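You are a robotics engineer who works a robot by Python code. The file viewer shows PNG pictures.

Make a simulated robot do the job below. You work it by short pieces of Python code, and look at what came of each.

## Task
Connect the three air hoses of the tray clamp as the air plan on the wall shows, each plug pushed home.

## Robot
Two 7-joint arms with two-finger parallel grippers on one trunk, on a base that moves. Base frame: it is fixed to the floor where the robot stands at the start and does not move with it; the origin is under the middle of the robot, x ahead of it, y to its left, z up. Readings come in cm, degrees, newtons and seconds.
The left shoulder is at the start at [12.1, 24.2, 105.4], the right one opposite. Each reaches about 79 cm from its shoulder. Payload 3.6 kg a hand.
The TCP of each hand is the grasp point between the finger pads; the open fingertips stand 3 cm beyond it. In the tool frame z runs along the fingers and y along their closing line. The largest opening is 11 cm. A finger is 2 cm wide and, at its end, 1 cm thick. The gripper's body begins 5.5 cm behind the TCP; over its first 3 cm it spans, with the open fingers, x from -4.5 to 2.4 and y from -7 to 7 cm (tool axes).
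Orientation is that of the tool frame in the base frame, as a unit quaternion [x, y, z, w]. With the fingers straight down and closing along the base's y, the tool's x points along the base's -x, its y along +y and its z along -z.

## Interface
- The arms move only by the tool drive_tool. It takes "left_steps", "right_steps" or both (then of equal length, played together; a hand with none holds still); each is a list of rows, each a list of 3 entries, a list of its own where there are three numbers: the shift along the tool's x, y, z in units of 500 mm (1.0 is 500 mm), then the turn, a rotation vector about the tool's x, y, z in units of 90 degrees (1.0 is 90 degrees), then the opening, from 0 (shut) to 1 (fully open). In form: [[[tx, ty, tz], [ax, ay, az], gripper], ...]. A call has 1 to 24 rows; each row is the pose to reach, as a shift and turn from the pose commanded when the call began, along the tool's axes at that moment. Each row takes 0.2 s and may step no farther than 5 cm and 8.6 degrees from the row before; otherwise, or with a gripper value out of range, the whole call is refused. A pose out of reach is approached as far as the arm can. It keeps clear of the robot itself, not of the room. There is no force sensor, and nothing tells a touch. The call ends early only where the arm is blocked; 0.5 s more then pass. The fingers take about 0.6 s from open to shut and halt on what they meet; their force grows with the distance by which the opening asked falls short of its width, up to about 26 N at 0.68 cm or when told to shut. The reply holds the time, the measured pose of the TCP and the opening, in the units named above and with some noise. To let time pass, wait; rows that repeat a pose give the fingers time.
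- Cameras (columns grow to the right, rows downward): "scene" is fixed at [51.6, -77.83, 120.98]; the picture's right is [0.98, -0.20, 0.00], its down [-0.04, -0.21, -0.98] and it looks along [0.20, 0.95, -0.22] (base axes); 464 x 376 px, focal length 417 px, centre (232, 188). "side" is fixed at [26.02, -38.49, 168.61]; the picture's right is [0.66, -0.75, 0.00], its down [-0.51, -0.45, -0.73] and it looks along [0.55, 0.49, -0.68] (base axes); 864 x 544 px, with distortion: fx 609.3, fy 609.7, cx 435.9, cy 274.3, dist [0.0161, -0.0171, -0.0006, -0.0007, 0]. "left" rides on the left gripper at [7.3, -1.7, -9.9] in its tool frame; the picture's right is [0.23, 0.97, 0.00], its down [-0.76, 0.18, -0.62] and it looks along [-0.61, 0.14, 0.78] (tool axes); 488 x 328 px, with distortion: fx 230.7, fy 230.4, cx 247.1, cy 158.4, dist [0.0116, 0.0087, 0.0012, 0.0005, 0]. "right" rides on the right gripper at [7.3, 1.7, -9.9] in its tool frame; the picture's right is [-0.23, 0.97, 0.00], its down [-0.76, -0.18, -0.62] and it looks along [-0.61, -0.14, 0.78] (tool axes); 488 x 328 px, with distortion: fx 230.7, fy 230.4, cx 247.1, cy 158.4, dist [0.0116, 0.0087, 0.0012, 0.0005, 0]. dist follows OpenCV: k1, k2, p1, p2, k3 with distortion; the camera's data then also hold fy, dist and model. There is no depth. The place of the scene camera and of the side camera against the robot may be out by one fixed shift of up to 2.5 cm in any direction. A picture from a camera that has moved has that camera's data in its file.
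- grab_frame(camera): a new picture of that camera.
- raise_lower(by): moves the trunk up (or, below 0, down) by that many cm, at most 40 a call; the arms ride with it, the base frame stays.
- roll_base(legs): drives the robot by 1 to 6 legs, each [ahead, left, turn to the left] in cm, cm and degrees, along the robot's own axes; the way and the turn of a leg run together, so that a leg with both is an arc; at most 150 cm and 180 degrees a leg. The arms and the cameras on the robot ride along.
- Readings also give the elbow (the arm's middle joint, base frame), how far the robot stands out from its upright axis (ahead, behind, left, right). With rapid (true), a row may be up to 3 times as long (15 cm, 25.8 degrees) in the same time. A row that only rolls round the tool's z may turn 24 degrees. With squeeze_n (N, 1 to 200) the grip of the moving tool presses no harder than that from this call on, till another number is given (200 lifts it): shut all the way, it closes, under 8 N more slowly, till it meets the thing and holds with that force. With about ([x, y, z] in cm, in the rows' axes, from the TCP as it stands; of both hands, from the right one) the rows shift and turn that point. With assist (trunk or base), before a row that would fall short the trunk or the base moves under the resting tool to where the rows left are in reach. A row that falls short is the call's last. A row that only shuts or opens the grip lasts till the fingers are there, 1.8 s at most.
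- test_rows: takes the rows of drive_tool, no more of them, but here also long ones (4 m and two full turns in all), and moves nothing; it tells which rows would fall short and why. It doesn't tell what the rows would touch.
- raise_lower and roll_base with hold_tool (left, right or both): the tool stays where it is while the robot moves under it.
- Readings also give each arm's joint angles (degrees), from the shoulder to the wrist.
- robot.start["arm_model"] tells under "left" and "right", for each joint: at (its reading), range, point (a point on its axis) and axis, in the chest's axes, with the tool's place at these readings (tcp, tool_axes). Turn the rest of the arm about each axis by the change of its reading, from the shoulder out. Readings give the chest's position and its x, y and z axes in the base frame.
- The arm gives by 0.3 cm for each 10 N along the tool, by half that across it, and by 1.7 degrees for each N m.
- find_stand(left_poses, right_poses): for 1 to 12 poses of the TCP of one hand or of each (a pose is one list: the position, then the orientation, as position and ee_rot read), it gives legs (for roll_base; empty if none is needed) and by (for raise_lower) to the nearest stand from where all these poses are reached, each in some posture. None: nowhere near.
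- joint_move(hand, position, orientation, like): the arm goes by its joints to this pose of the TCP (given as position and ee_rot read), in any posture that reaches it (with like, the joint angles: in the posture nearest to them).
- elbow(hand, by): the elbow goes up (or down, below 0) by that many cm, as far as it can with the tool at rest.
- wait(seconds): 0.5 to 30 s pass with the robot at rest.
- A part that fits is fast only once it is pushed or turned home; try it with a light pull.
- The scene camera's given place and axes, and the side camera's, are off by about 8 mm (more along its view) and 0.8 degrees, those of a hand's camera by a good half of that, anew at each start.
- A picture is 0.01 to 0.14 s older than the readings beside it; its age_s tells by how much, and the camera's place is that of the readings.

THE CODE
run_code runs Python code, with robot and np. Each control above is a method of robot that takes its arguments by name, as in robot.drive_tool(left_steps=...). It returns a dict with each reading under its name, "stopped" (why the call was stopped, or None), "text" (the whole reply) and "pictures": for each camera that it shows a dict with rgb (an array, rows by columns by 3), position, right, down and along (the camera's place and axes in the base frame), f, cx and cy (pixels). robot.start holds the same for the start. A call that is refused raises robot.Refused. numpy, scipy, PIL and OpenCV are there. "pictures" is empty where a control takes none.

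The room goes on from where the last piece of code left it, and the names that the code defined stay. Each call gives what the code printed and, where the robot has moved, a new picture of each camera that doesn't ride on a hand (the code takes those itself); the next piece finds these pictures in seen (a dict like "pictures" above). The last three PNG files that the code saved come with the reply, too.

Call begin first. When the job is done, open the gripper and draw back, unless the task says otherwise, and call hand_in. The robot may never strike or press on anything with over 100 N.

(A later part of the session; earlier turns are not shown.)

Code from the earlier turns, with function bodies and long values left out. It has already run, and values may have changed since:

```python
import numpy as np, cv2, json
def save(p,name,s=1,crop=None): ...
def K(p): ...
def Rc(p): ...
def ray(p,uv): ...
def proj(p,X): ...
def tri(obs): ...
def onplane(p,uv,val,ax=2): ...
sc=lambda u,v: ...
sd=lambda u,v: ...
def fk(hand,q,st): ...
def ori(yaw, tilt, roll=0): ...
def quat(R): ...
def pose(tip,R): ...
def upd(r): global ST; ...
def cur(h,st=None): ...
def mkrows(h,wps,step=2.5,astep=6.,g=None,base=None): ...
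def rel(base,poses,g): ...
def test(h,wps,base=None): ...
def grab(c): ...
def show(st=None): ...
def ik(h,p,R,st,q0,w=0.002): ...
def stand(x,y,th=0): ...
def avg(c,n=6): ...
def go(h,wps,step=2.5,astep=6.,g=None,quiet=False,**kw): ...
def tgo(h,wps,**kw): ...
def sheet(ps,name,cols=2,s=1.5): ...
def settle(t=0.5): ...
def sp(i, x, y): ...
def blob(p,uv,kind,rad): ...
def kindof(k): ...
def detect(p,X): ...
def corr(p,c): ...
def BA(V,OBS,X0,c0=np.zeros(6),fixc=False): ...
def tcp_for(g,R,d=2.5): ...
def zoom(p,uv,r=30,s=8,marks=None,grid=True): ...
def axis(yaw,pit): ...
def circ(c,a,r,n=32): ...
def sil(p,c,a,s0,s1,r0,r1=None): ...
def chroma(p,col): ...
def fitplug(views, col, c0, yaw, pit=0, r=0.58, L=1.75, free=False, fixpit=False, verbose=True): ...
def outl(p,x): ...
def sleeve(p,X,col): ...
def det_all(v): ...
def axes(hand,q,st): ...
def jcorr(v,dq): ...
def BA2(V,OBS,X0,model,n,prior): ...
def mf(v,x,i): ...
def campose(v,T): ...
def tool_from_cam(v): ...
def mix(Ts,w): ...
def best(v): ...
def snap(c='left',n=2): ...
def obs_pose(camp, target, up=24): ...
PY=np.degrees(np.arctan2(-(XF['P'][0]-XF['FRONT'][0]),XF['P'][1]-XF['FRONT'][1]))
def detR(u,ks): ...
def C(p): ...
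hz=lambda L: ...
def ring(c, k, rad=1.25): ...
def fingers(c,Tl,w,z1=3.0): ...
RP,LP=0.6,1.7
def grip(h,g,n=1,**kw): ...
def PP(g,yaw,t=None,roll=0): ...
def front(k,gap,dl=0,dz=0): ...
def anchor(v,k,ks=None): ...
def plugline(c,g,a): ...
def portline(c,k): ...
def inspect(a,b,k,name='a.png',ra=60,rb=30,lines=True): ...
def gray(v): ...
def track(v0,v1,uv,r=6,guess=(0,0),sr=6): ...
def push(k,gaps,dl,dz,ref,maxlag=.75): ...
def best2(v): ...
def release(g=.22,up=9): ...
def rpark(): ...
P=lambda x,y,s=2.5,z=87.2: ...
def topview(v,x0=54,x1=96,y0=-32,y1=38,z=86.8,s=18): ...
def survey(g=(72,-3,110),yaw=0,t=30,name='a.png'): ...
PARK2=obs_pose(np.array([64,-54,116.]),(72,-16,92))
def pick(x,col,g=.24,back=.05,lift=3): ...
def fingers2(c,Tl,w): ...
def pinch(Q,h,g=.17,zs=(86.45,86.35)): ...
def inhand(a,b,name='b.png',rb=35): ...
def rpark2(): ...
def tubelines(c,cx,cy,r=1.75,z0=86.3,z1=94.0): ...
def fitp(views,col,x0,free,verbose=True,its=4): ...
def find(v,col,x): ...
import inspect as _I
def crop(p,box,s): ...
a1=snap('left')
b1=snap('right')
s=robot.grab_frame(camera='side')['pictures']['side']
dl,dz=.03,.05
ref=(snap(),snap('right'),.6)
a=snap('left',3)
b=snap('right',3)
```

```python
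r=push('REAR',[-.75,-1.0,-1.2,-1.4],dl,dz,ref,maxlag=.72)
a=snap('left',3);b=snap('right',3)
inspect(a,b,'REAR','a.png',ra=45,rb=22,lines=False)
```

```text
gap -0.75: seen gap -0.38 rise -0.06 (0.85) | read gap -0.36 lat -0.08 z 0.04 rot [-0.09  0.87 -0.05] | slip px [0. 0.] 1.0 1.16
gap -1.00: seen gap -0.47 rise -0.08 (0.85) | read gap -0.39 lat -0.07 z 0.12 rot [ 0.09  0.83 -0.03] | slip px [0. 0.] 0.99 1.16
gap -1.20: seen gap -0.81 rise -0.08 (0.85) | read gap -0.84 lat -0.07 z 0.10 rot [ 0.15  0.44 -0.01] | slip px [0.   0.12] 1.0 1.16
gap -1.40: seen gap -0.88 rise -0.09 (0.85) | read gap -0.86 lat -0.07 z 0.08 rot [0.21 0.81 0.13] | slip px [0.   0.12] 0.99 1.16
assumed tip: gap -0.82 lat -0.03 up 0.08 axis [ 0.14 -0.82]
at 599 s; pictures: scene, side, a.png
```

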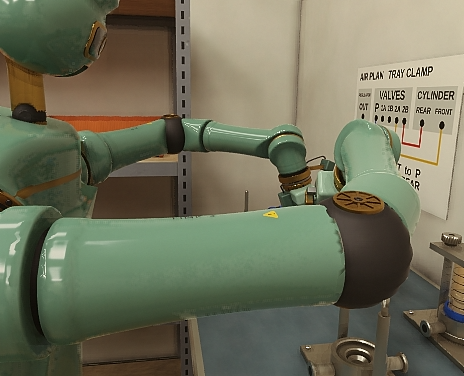

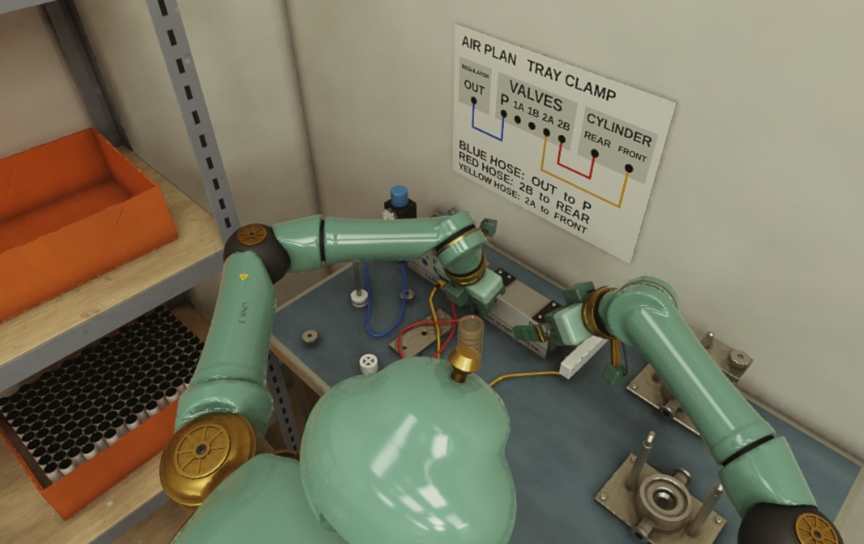

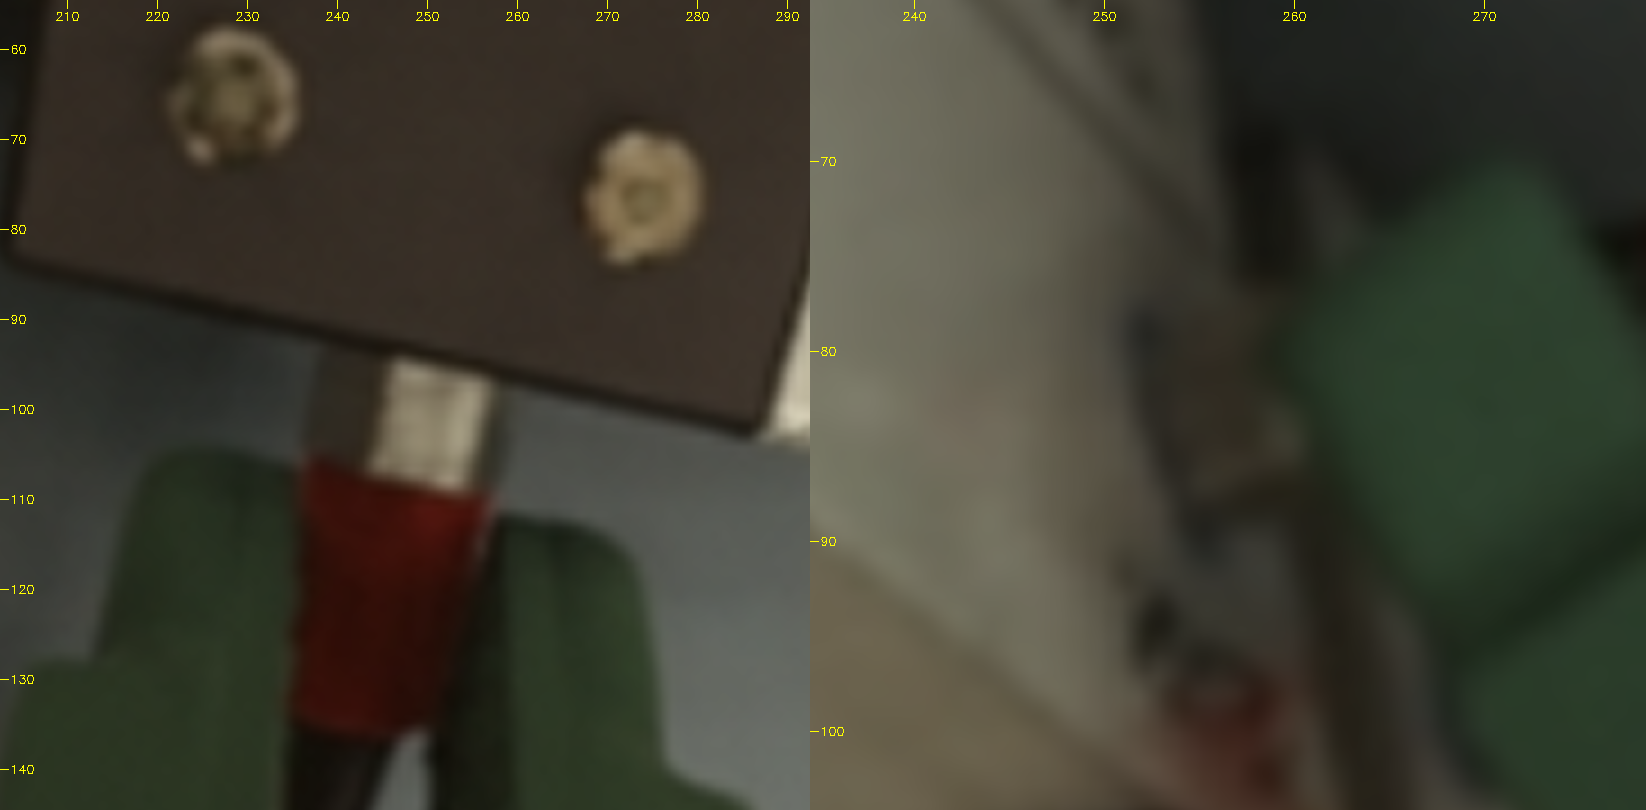

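```python
r=push('REAR',[-1.45,-.85,-.55,-.85],dl,dz,ref,maxlag=.8)
```

```text
gap -1.45: seen gap -0.92 rise -0.08 (0.85) | read gap -0.87 lat -0.07 z 0.08 rot [0.2  0.91 0.09] | slip px [0.   0.12] 1.0 1.16
gap -0.85: seen gap -0.79 rise -0.05 (0.84) | read gap -0.89 lat -0.11 z 0.02 rot [0.2  0.52 0.01] | slip px [0.   0.25] 1.0 1.16
gap -0.55: seen gap -0.69 rise -0.03 (0.84) | read gap -0.90 lat -0.10 z 0.02 rot [ 0.21 -0.23 -0.01] | slip px [0.   0.12] 0.99 1.16
gap -0.85: seen gap -0.80 rise -0.06 (0.85) | read gap -0.82 lat -0.08 z 0.08 rot [ 0.21 -0.02 -0.03] | slip px [0.   0.25] 0.99 1.16
at 604 s; pictures: scene, side
```

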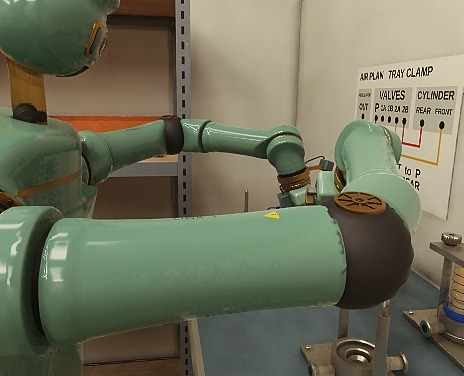

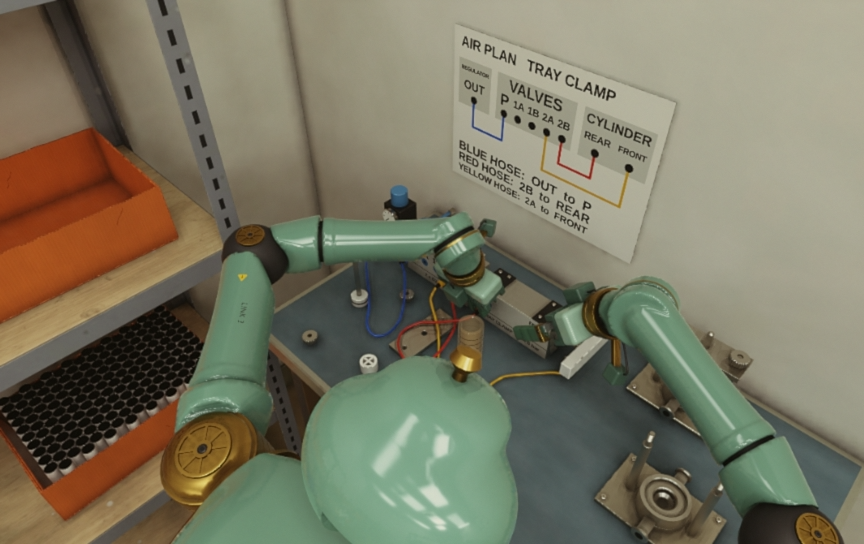

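```python
grip('left',.19)
P0=front('REAR',-.85,dl,dz)
go('left',[PP(P0+[0,0,2],PY),PP(P0+[-.5,0,9],PY)],step=1.5)
a=snap('left',3);b=snap('right',3)
save(a,'a.png',2)
crop(b,(230,20,380,150),6).rotate(180).save('b.png')
```

```text
left at [ 84.94   6.88 102.01] dev [-0.   -0.19 -0.05] [ 0.06 -0.06 -0.02] q [125.7, 49.1, -98.9, 93.7, -118.7, 97.6, 11.5] elb [55.94, 24.91, 115.98] w 2.05
at 607 s; pictures: scene, side, a.png, b.png
```

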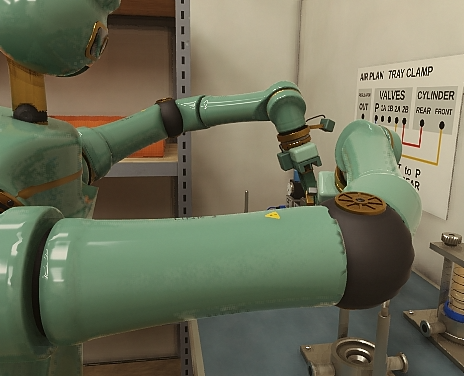

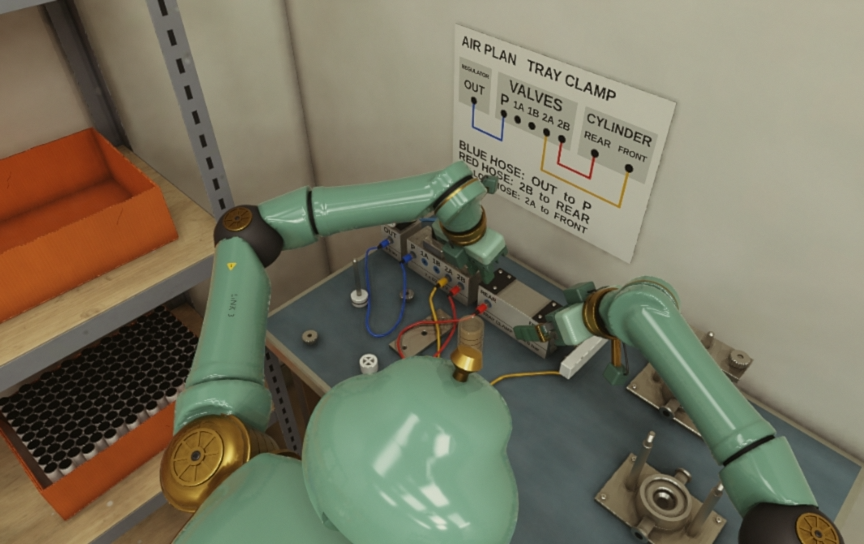

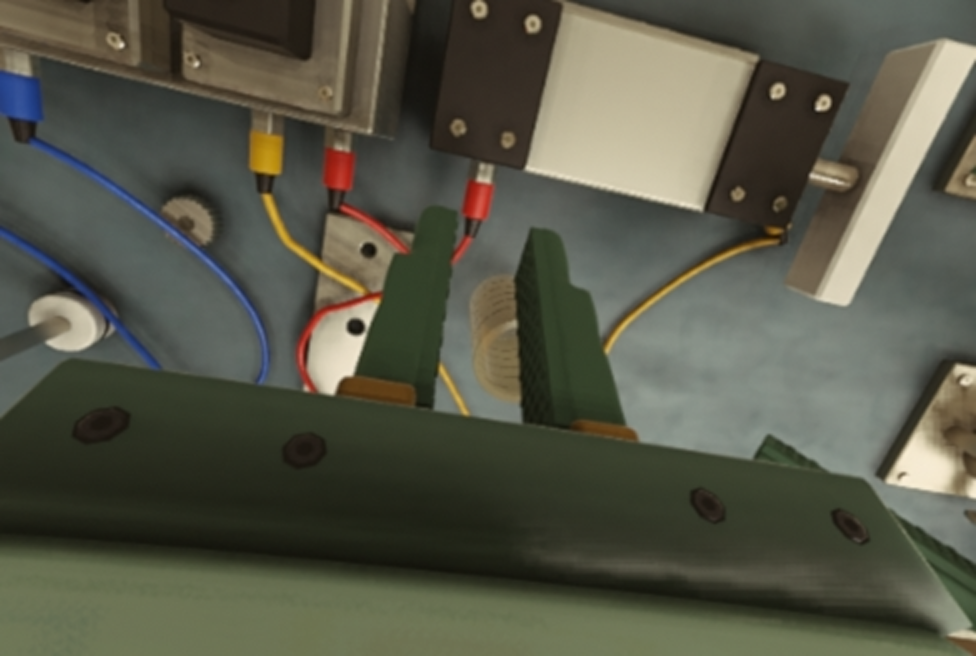

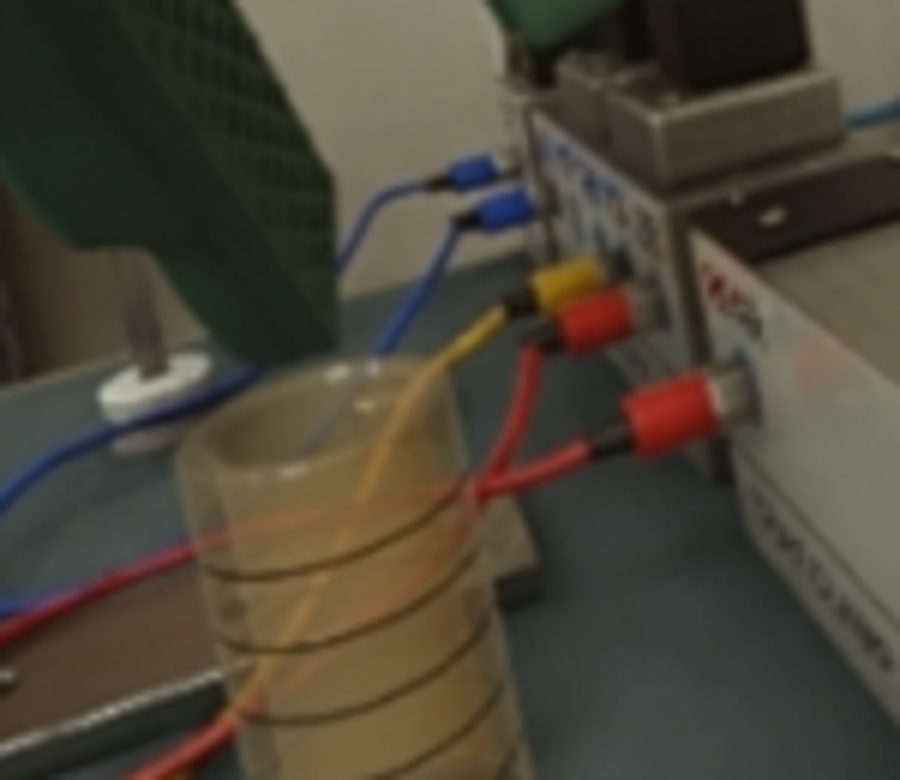

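```python
tgo('right',[obs_pose(np.array([74,-29,108.]),(87.5,6,90.5),up=20),PARK2])
go('left',[PP(np.array([80,3,103.]),0)])
v=survey((78,-8,102),0,30,'a.png')
save(v,'b.png',2)
```

```text
right at [ 67.97 -42.95 111.9 ] dev [-0.08  0.03 -0.04] [-0.07 -0.32 -0.27] q [122.3, 66.9, -73.0, 115.3, 156.5, -101.6, 10.9] elb [49.13, -72.82, 113.84] w 10.99
left at [ 79.12   2.84 105.7 ] dev [ 0.06 -0.16  0.12] [0.23 0.08 0.04] q [131.4, 49.1, -97.0, 106.0, -119.6, 105.8, 22.7] elb [55.02, 24.84, 118.34] w 2.05
left at [ 76.51  -8.05 104.45] dev [-0.11 -0.05  0.07] [ 0.08 -0.27  0.14] q [131.1, 36.9, -95.1, 117.2, -128.0, 102.3, 48.8] elb [58.7, 19.94, 119.72] w 10.96
at 614 s; pictures: scene, side, a.png, b.png
```

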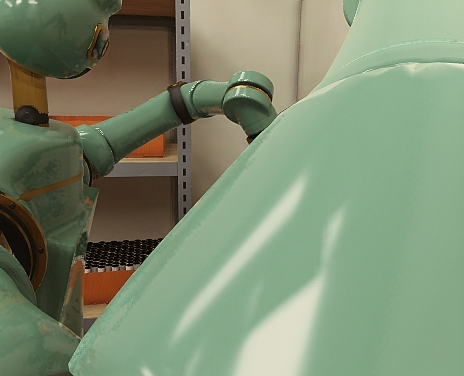

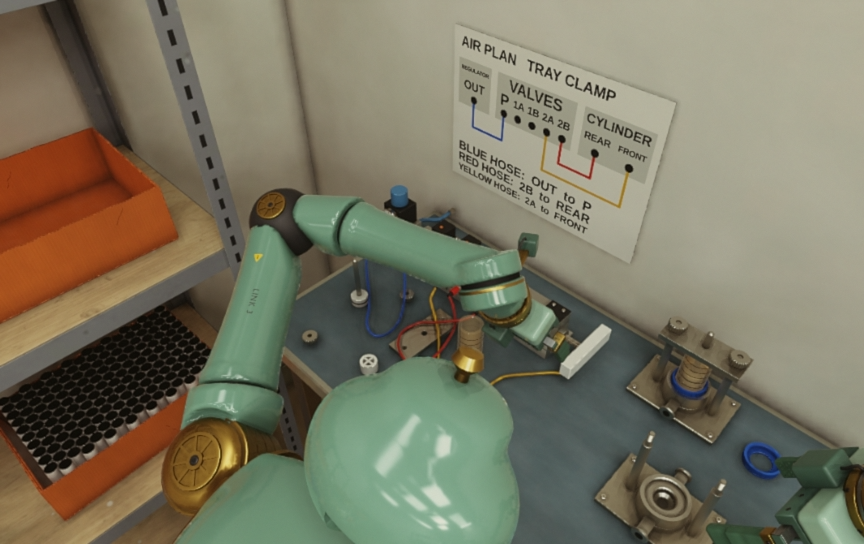

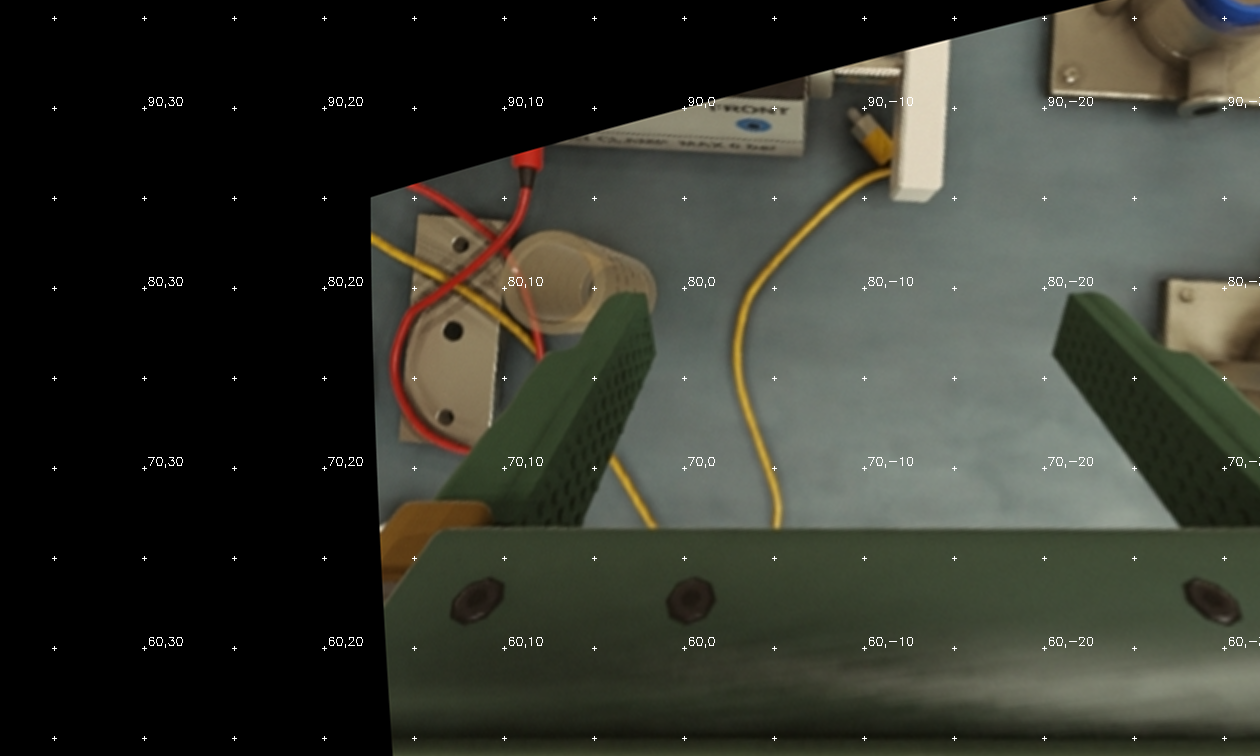

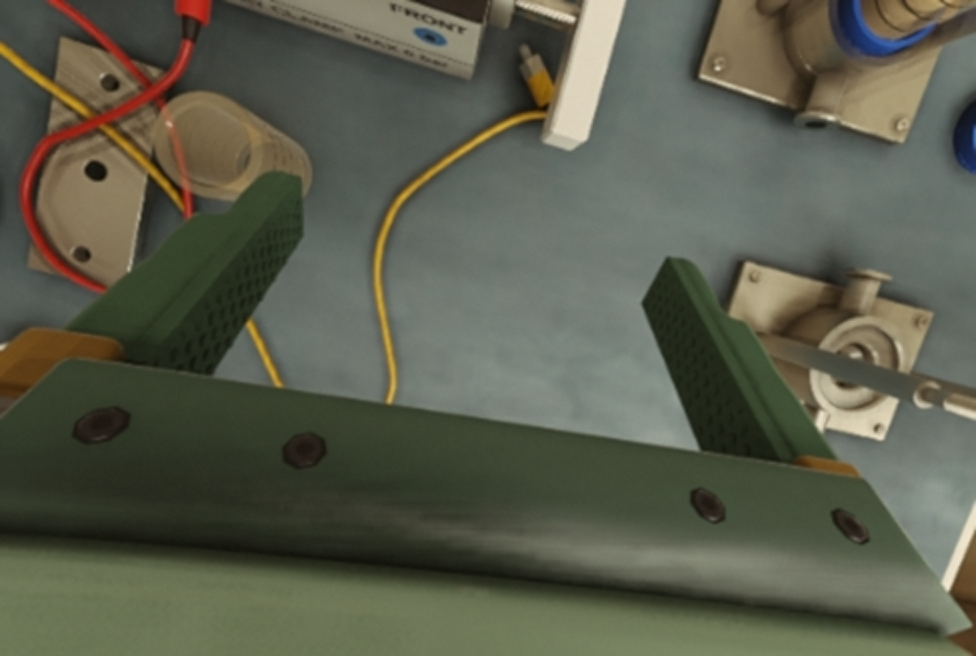

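```python
import dis
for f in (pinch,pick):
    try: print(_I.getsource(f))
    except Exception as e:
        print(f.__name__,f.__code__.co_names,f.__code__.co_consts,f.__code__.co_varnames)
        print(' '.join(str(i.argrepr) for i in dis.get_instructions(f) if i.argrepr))
c=C(v)
im=np.asarray(c['rgb']).astype(float)
m=(im[...,0]>110)&(im[...,0]-im[...,2]>70)&(im[...,1]>0.6*im[...,0])
ys,xs=np.nonzero(m)
pts=np.array([onplane(c,(x,y),86.5) for x,y in zip(xs,ys) if 180<x<275 and 50<y<200])
for x in np.arange(70,87,1.):
    s_=pts[abs(pts[:,0]-x)<.3]
    if len(s_): print(x,np.median(s_[:,1]).round(2),len(s_))
```

```text
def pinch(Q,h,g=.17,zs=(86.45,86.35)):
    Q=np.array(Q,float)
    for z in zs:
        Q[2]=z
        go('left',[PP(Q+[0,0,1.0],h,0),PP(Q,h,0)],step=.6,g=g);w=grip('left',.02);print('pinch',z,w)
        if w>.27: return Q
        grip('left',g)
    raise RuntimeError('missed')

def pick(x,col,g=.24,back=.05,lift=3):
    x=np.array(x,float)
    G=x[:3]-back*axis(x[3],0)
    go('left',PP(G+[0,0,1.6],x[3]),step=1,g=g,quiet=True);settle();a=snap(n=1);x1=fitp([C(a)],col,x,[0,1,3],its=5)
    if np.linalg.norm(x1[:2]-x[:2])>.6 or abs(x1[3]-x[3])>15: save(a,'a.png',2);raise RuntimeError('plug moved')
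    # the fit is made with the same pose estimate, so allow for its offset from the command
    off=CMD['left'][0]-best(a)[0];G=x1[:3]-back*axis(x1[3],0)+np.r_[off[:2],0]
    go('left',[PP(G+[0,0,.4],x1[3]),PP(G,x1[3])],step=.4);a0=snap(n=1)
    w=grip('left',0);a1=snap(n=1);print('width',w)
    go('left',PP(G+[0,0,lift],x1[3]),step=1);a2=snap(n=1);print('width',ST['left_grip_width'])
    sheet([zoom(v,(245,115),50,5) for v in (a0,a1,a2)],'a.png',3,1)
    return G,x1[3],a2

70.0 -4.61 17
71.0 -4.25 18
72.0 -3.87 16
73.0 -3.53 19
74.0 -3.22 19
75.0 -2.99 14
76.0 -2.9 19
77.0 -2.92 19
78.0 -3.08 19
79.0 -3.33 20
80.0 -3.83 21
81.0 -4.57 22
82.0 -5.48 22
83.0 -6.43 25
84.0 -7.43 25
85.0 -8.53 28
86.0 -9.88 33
at 614 s; pictures: none, as the robot has not moved
```

```python
Q=np.array([81.0,-4.57,86.45]);h=-39
go('left',[PP(np.array([80,-6,99.]),-20,10)],g=.17)
go('left',[PP(Q+[0,0,9],h,0),PP(Q+[0,0,3],h,0)],g=.17,step=1.5)
a=snap('left');c=C(a)
def hosepts(c,z=86.5,col='y'):
    im=np.asarray(c['rgb']).astype(float)
    m=(im[...,0]>90)&(im[...,0]-im[...,2]>60)&(im[...,1]>0.62*im[...,0])
    ys,xs=np.nonzero(m)
    return np.array([onplane(c,(x,y),z) for x,y in zip(xs,ys) if y<165])
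pts=hosepts(c)
d=axis(h,0);l=np.array([-d[1],d[0],0])
u=(pts-Q)@d;w=(pts-Q)@l
for s0 in np.arange(-2,4,1.):
    k=(abs(u-s0)<.3)&(abs(w)<1.5)
    if k.any():print(s0,np.median(w[k]).round(2),k.sum())
save(a,'a.png',2)
```

```text
left at [ 79.52  -6.05 101.68] dev [-0.03 -0.21 -0.03] [ 0.24 -0.18 -0.2 ] q [127.2, 35.0, -98.1, 97.3, -110.1, 102.9, 8.9] elb [60.44, 18.91, 118.11] w 1.89
left at [81.02 -4.49 92.21] dev [0.02 0.08 0.01] [-0.04 -0.11  0.1 ] q [118.7, 31.7, -104.8, 89.2, -108.5, 99.7, -14.6] elb [62.2, 17.28, 114.19] w 1.89
-2.0 -0.14 38
-1.0 0.04 40
0.0 0.04 41
1.0 0.03 46
2.0 -0.03 54
3.0 -0.11 59
at 617 s; pictures: scene, side, a.png
```

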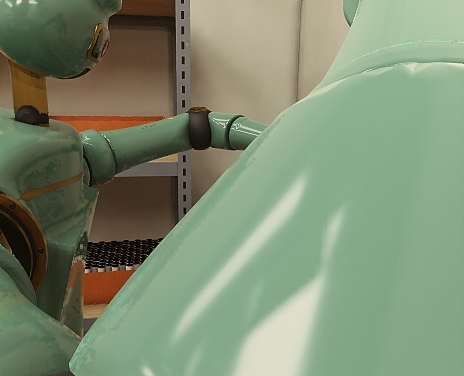

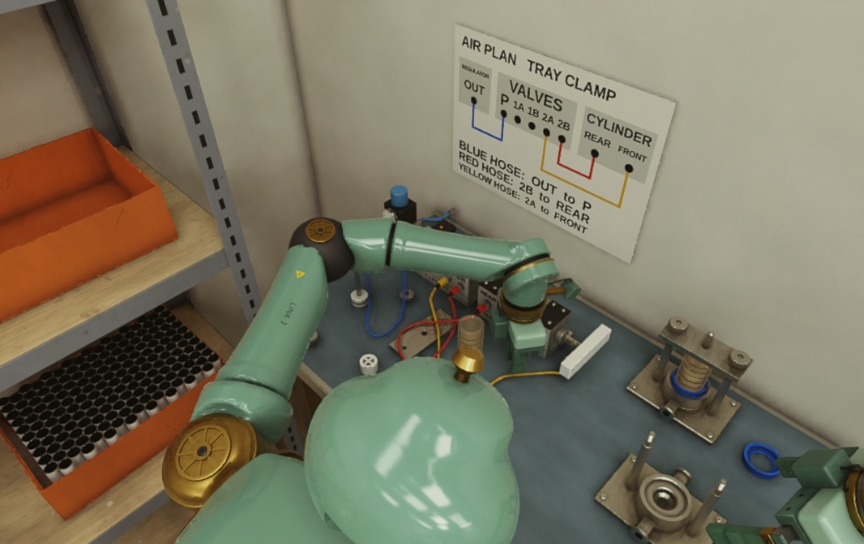

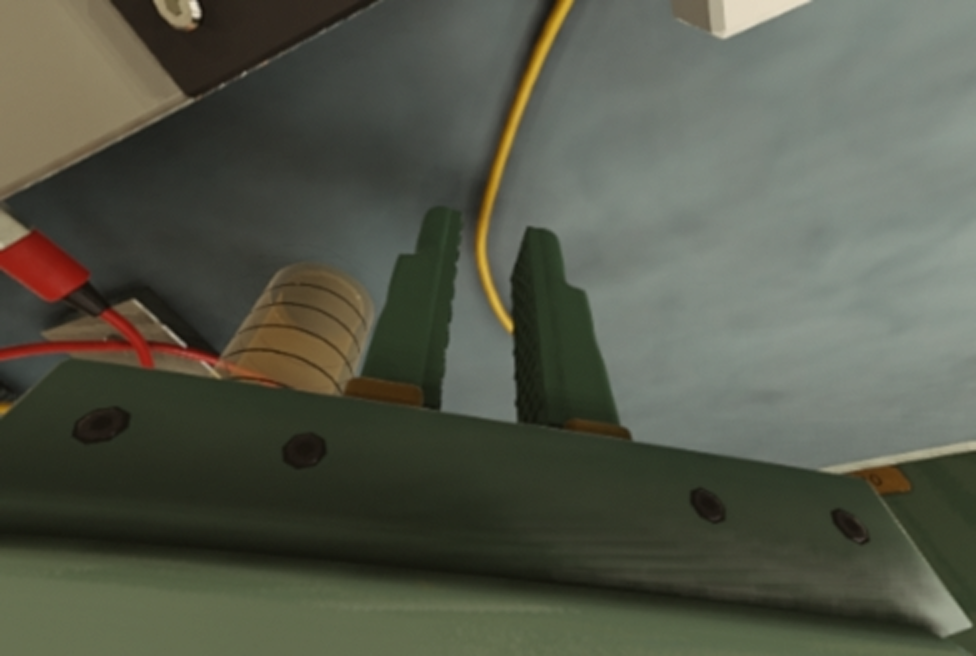

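```python
Q=pinch(Q,h)
go('left',[PP(np.array([80.7,-4.5,87.0]),h,0),PP(np.array([76,-4.5,87.0]),-35,0),PP(np.array([72,-7,87.0]),-35,0)],step=1.0,astep=3)
a=snap('left');b=snap('right')
save(a,'a.png',2);save(b,'b.png',2)
```

```text
left at [81.06 -4.56 89.24] dev [0.06 0.01 0.04] [-0.04 -0.11  0.1 ] q [115.5, 31.6, -105.2, 89.5, -110.0, 96.6, -12.6] elb [62.54, 17.13, 112.44] w 1.89
pinch 86.45 0.34
left at [72.1  -7.2  89.79] dev [ 0.1  -0.2   0.04] [ 0.03  0.11 -0.02] q [116.3, 36.1, -102.5, 111.6, -113.1, 97.8, 9.0] elb [61.2, 19.2, 112.93] w 0.34
at 622 s; pictures: scene, side, a.png, b.png
```

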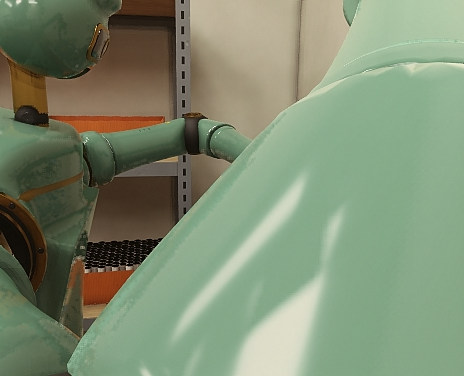

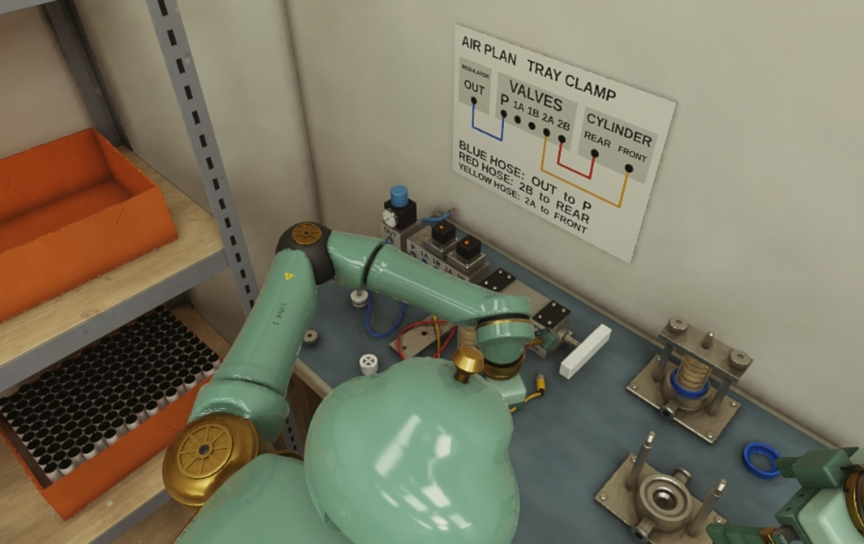

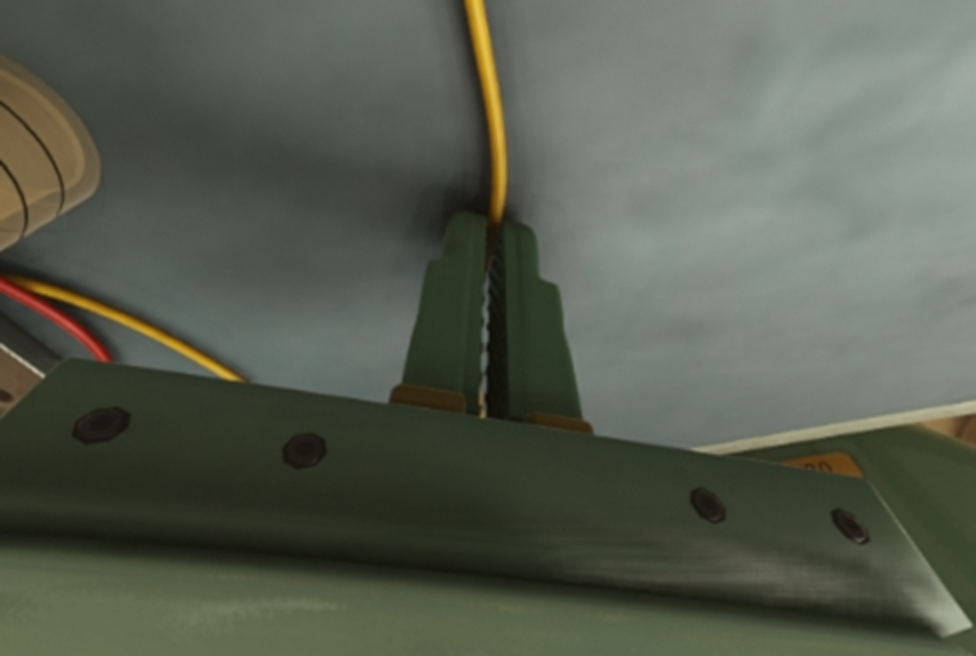

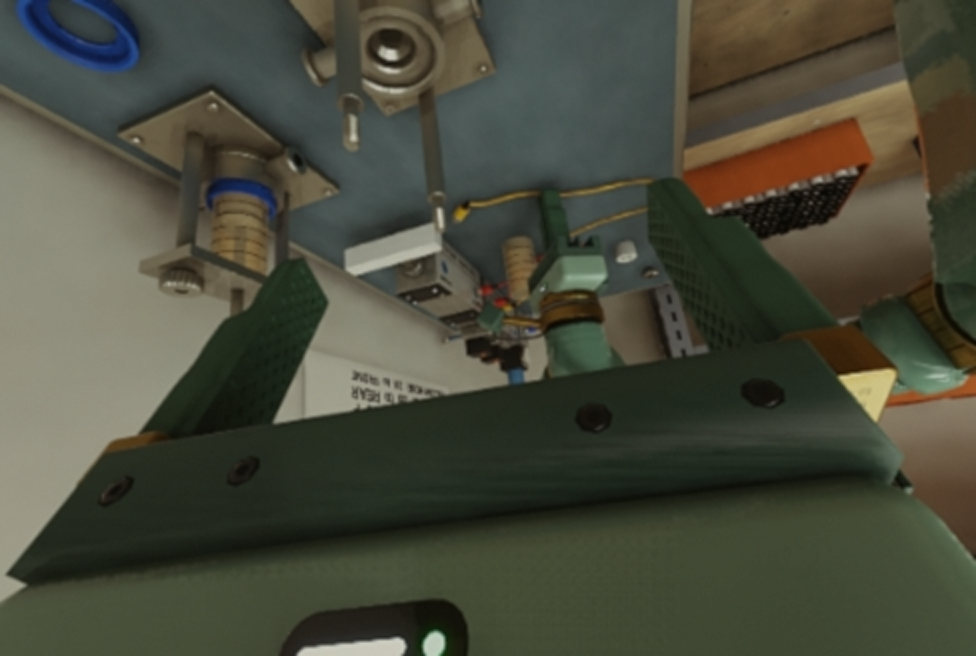

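```python
go('left',[PP(np.array([69,-10.5,86.9]),-35,0),PP(np.array([68,-12,86.9]),-35,0),PP(np.array([68.3,-12.2,86.5]),-35,0)],step=1.0,astep=3)
robot.wait(seconds=1.5)
grip('left',.13)
go('left',[PP(np.array([68.3,-12.2,92]),-35,0)],step=1.5)
v=survey((70,-10,104),0,25,'a.png')
save(v,'b.png',2)
```

```text
left at [ 68.57 -12.29  89.3 ] dev [ 0.27 -0.09  0.05] [0.07 0.22 0.09] q [114.2, 28.9, -100.1, 115.4, -114.4, 98.0, 20.3] elb [63.31, 15.84, 112.23] w 0.34
left at [ 68.24 -12.42  94.76] dev [-0.06 -0.22  0.01] [-0.14 -0.07  0.2 ] q [120.3, 29.1, -96.4, 115.0, -109.5, 103.1, 17.2] elb [62.51, 15.9, 115.64] w 1.47
left at [ 68.91 -10.18 106.45] dev [ 0.07 -0.18 -0.04] [-0.   -0.07  0.  ] q [134.3, 34.6, -88.3, 124.7, -120.7, 111.3, 53.9] elb [58.67, 18.71, 121.73] w 10.97
at 631 s; pictures: scene, side, a.png, b.png
```

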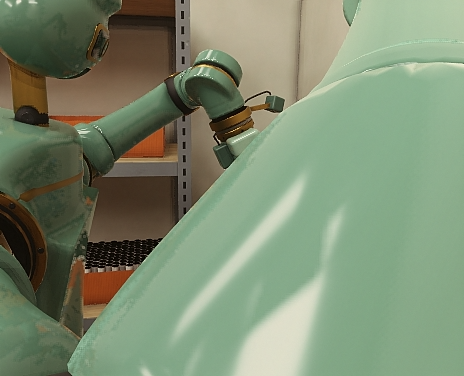

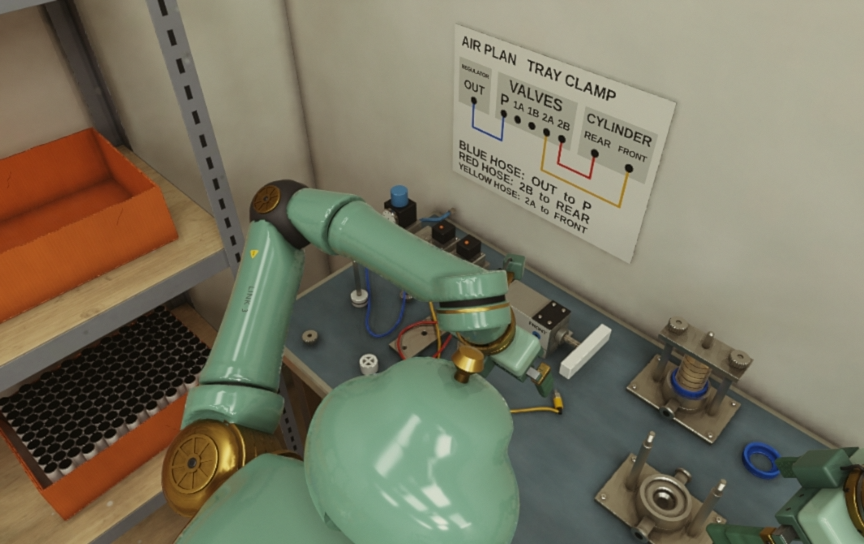

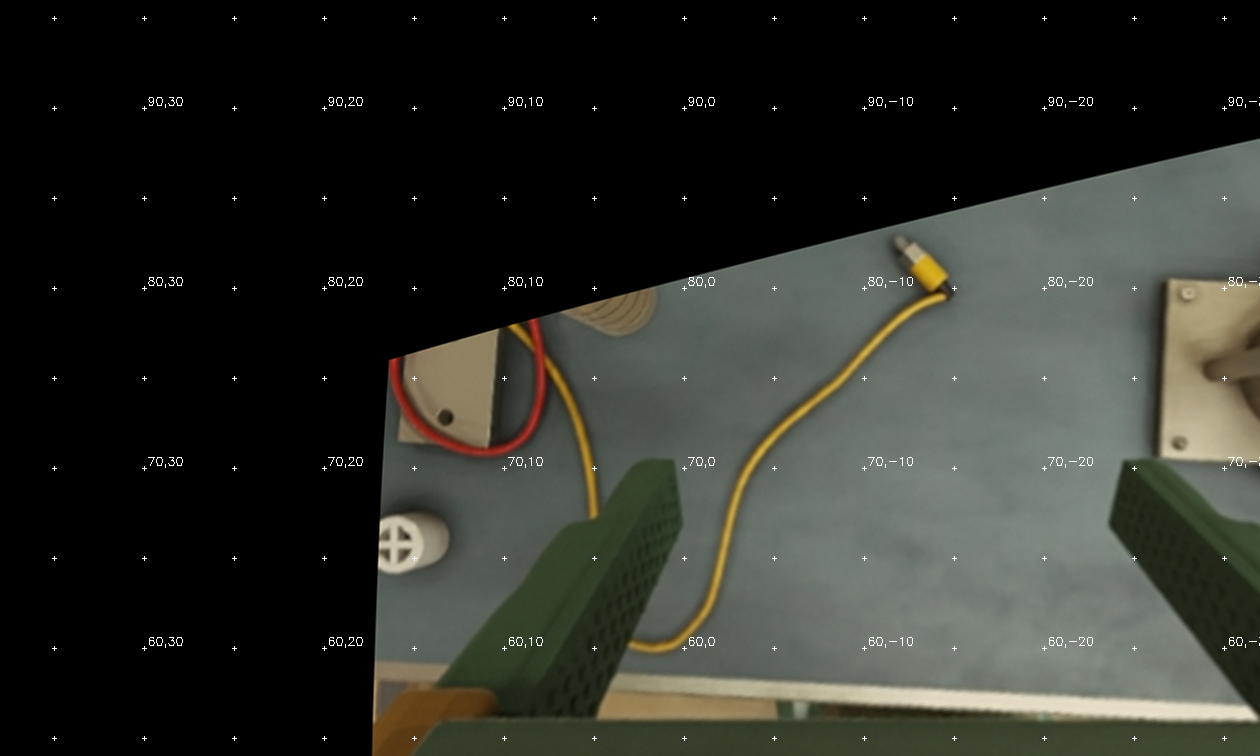

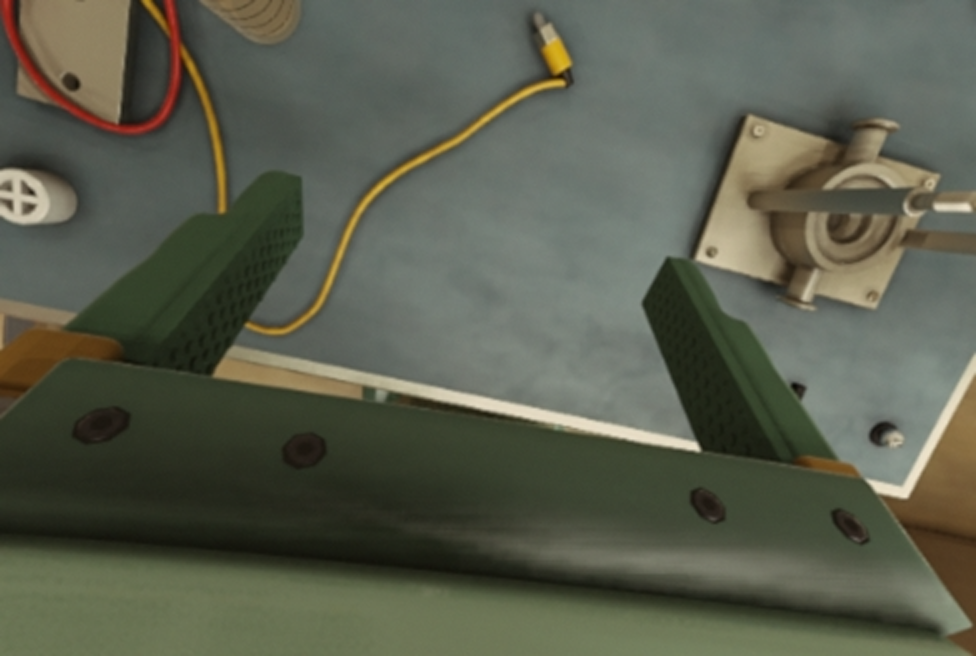

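```python
v=snap()
x=fitp([C(v)],'y',[81,-13.6,86.9,40,0,RP,LP],[0,1,3]) if False else None
import re
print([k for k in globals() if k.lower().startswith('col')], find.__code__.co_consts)
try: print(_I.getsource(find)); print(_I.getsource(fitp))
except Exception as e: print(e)
```

```text
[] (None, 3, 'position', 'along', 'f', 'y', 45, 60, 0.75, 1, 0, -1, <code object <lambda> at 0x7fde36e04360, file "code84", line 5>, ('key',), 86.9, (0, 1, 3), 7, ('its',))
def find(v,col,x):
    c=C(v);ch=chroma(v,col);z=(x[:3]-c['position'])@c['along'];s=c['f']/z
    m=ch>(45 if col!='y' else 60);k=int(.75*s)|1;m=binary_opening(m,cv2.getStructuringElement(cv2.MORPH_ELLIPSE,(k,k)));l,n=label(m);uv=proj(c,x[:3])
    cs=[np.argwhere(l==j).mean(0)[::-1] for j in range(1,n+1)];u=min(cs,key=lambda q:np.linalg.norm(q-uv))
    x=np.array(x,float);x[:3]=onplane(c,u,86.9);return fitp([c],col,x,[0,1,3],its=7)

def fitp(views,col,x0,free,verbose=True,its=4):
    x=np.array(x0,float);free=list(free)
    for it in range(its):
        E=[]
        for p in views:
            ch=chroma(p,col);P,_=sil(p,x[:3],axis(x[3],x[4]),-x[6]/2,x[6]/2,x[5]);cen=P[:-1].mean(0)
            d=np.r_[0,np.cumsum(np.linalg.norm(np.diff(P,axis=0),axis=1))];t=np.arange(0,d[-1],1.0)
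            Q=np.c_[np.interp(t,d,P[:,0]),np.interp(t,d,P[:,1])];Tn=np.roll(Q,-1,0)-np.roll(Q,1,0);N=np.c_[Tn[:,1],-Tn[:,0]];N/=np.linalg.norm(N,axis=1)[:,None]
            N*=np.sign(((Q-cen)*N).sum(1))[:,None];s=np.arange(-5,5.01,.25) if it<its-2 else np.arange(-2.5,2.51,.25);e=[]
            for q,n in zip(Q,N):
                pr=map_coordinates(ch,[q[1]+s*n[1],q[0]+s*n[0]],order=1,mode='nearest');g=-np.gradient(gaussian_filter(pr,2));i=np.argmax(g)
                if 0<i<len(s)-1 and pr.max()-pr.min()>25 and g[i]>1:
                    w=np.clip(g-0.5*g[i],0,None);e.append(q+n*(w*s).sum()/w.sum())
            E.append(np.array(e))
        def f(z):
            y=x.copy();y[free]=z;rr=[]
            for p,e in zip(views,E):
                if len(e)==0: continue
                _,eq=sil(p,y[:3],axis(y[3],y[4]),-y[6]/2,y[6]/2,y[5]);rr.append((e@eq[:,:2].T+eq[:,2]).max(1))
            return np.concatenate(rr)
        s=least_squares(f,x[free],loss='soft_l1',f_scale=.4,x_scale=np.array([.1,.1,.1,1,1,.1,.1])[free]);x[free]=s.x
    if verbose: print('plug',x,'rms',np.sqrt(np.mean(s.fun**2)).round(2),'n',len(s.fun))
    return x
at 631 s; pictures: none, as the robot has not moved
```

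```python
x=find(snap(),'y',np.array([81,-13.6,86.9,40,0,RP,LP]))
go('left',[PP(x[:3]+[0,0,10],x[3]),PP(x[:3]+[0,0,3.5],x[3])],g=.22,step=2)
settle();a=snap()
x=find(a,'y',x)
c=C(a);pts=hosepts(c)
d=axis(x[3],0);l=np.array([-d[1],d[0],0])
u=(pts-x[:3])@d;w=(pts-x[:3])@l
for w0 in np.arange(.9,3.1,.4):
    k=(abs(w-w0)<.15)&(abs(u)<3)
    if k.any():print(round(w0,1),u[k].min().round(2),u[k].max().round(2),k.sum())
sheet([zoom(a,(245,100),70,6)],'a.png',1,1)
save(a,'b.png',2)
```

```text
plug [ 80.84 -13.58  86.9   43.66   0.     0.6    1.7 ] rms 0.35 n 52
left at [ 80.27 -14.46  92.99] dev [ 0.11 -0.23  0.01] [ 0.05  0.06 -0.16] q [117.0, 13.7, -100.6, 90.6, -132.4, 112.6, 82.4] elb [65.04, 7.97, 113.97] w 2.44
plug [ 80.82 -13.6   86.9   42.73   0.     0.6    1.7 ] rms 0.62 n 79
0.9 -1.45 -1.06 14
2.5 -0.82 -0.59 5
2.9 -0.89 -0.51 21
at 634 s; pictures: scene, side, a.png, b.png
```

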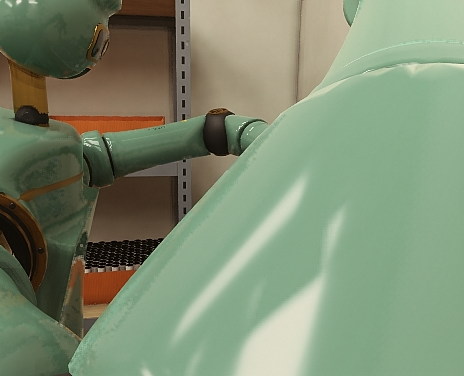

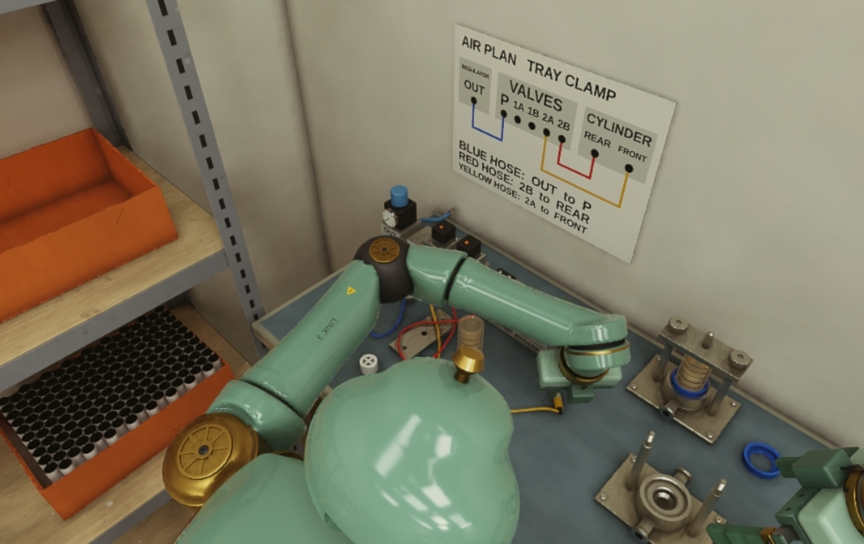

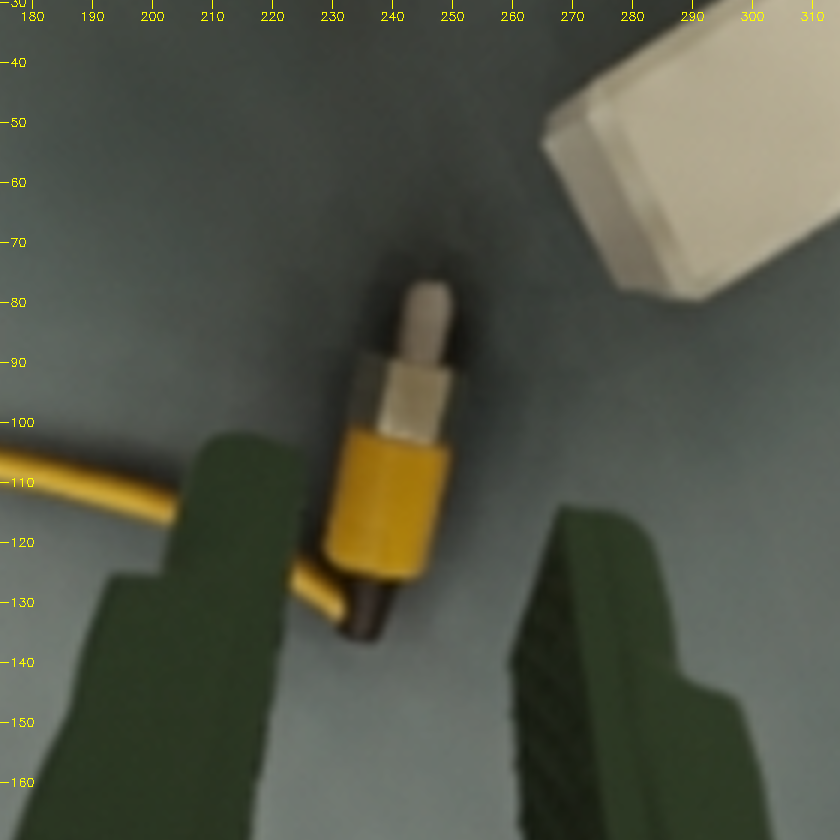

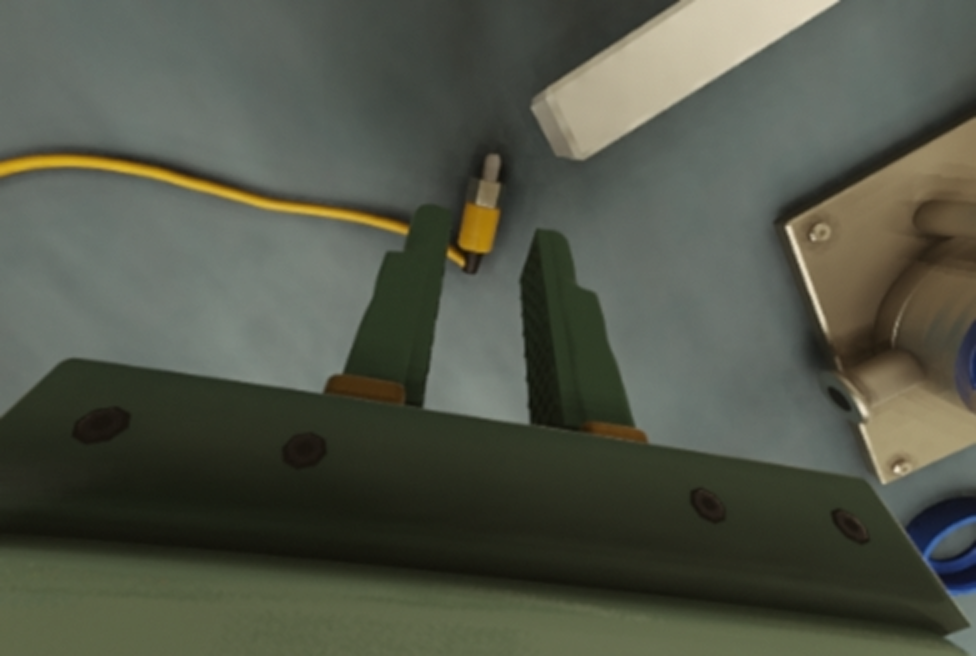

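```python
h0=x[3];J=x[:3]-1.75*axis(h0,0)
G=lambda hh,z=0:J+2.4*axis(hh,0)+[0,0,z]
off=np.array([0,0,0.])
go('left',[PP(G(h0,1.5),h0),PP(G(h0,.08),h0)],step=.5,g=.22)
a0=snap(n=1)
w=grip('left',0);print(w)
a1=snap(n=1)
go('left',[PP(G(hh,.25),hh) for hh in np.linspace(h0,-8,8)]+[PP(G(-8,.08),-8)],step=.6,astep=6)
settle();a2=snap(n=1)
grip('left',.22)
go('left',[PP(G(-8,3.5)-.65*axis(-8,0),-8)],step=1)
settle(1.0);a3=snap()
sheet([zoom(v,(245,110),60,4) for v in (a0,a1,a2,a3)],'a.png',2,1.5)
x=find(a3,'y',np.r_[J+1.75*axis(-8,0),-8,0,RP,LP])
```

```text
left at [ 80.64 -13.75  89.49] dev [ 0.04  0.05 -0.07] [ 0.13 -0.11  0.03] q [113.0, 14.5, -101.9, 91.1, -134.8, 109.1, 84.1] elb [65.45, 8.26, 111.86] w 2.44
1.24
left at [ 80.94 -15.11  89.47] dev [-0.04 -0.12 -0.09] [ 0.03 -0.1  -0.15] q [112.3, 22.7, -100.7, 99.4, -129.4, 88.3, 45.5] elb [64.48, 12.45, 111.56] w 1.24
left at [ 80.32 -14.89  92.92] dev [-0.01  0.01 -0.06] [-0.01 -0.1   0.08] q [116.1, 23.4, -99.0, 101.0, -126.8, 91.6, 44.1] elb [64.17, 12.91, 113.42] w 2.47
plug [ 81.31 -15.03  86.9   -7.38   0.     0.6    1.7 ] rms 0.6 n 79
at 644 s; pictures: scene, side, a.png
```

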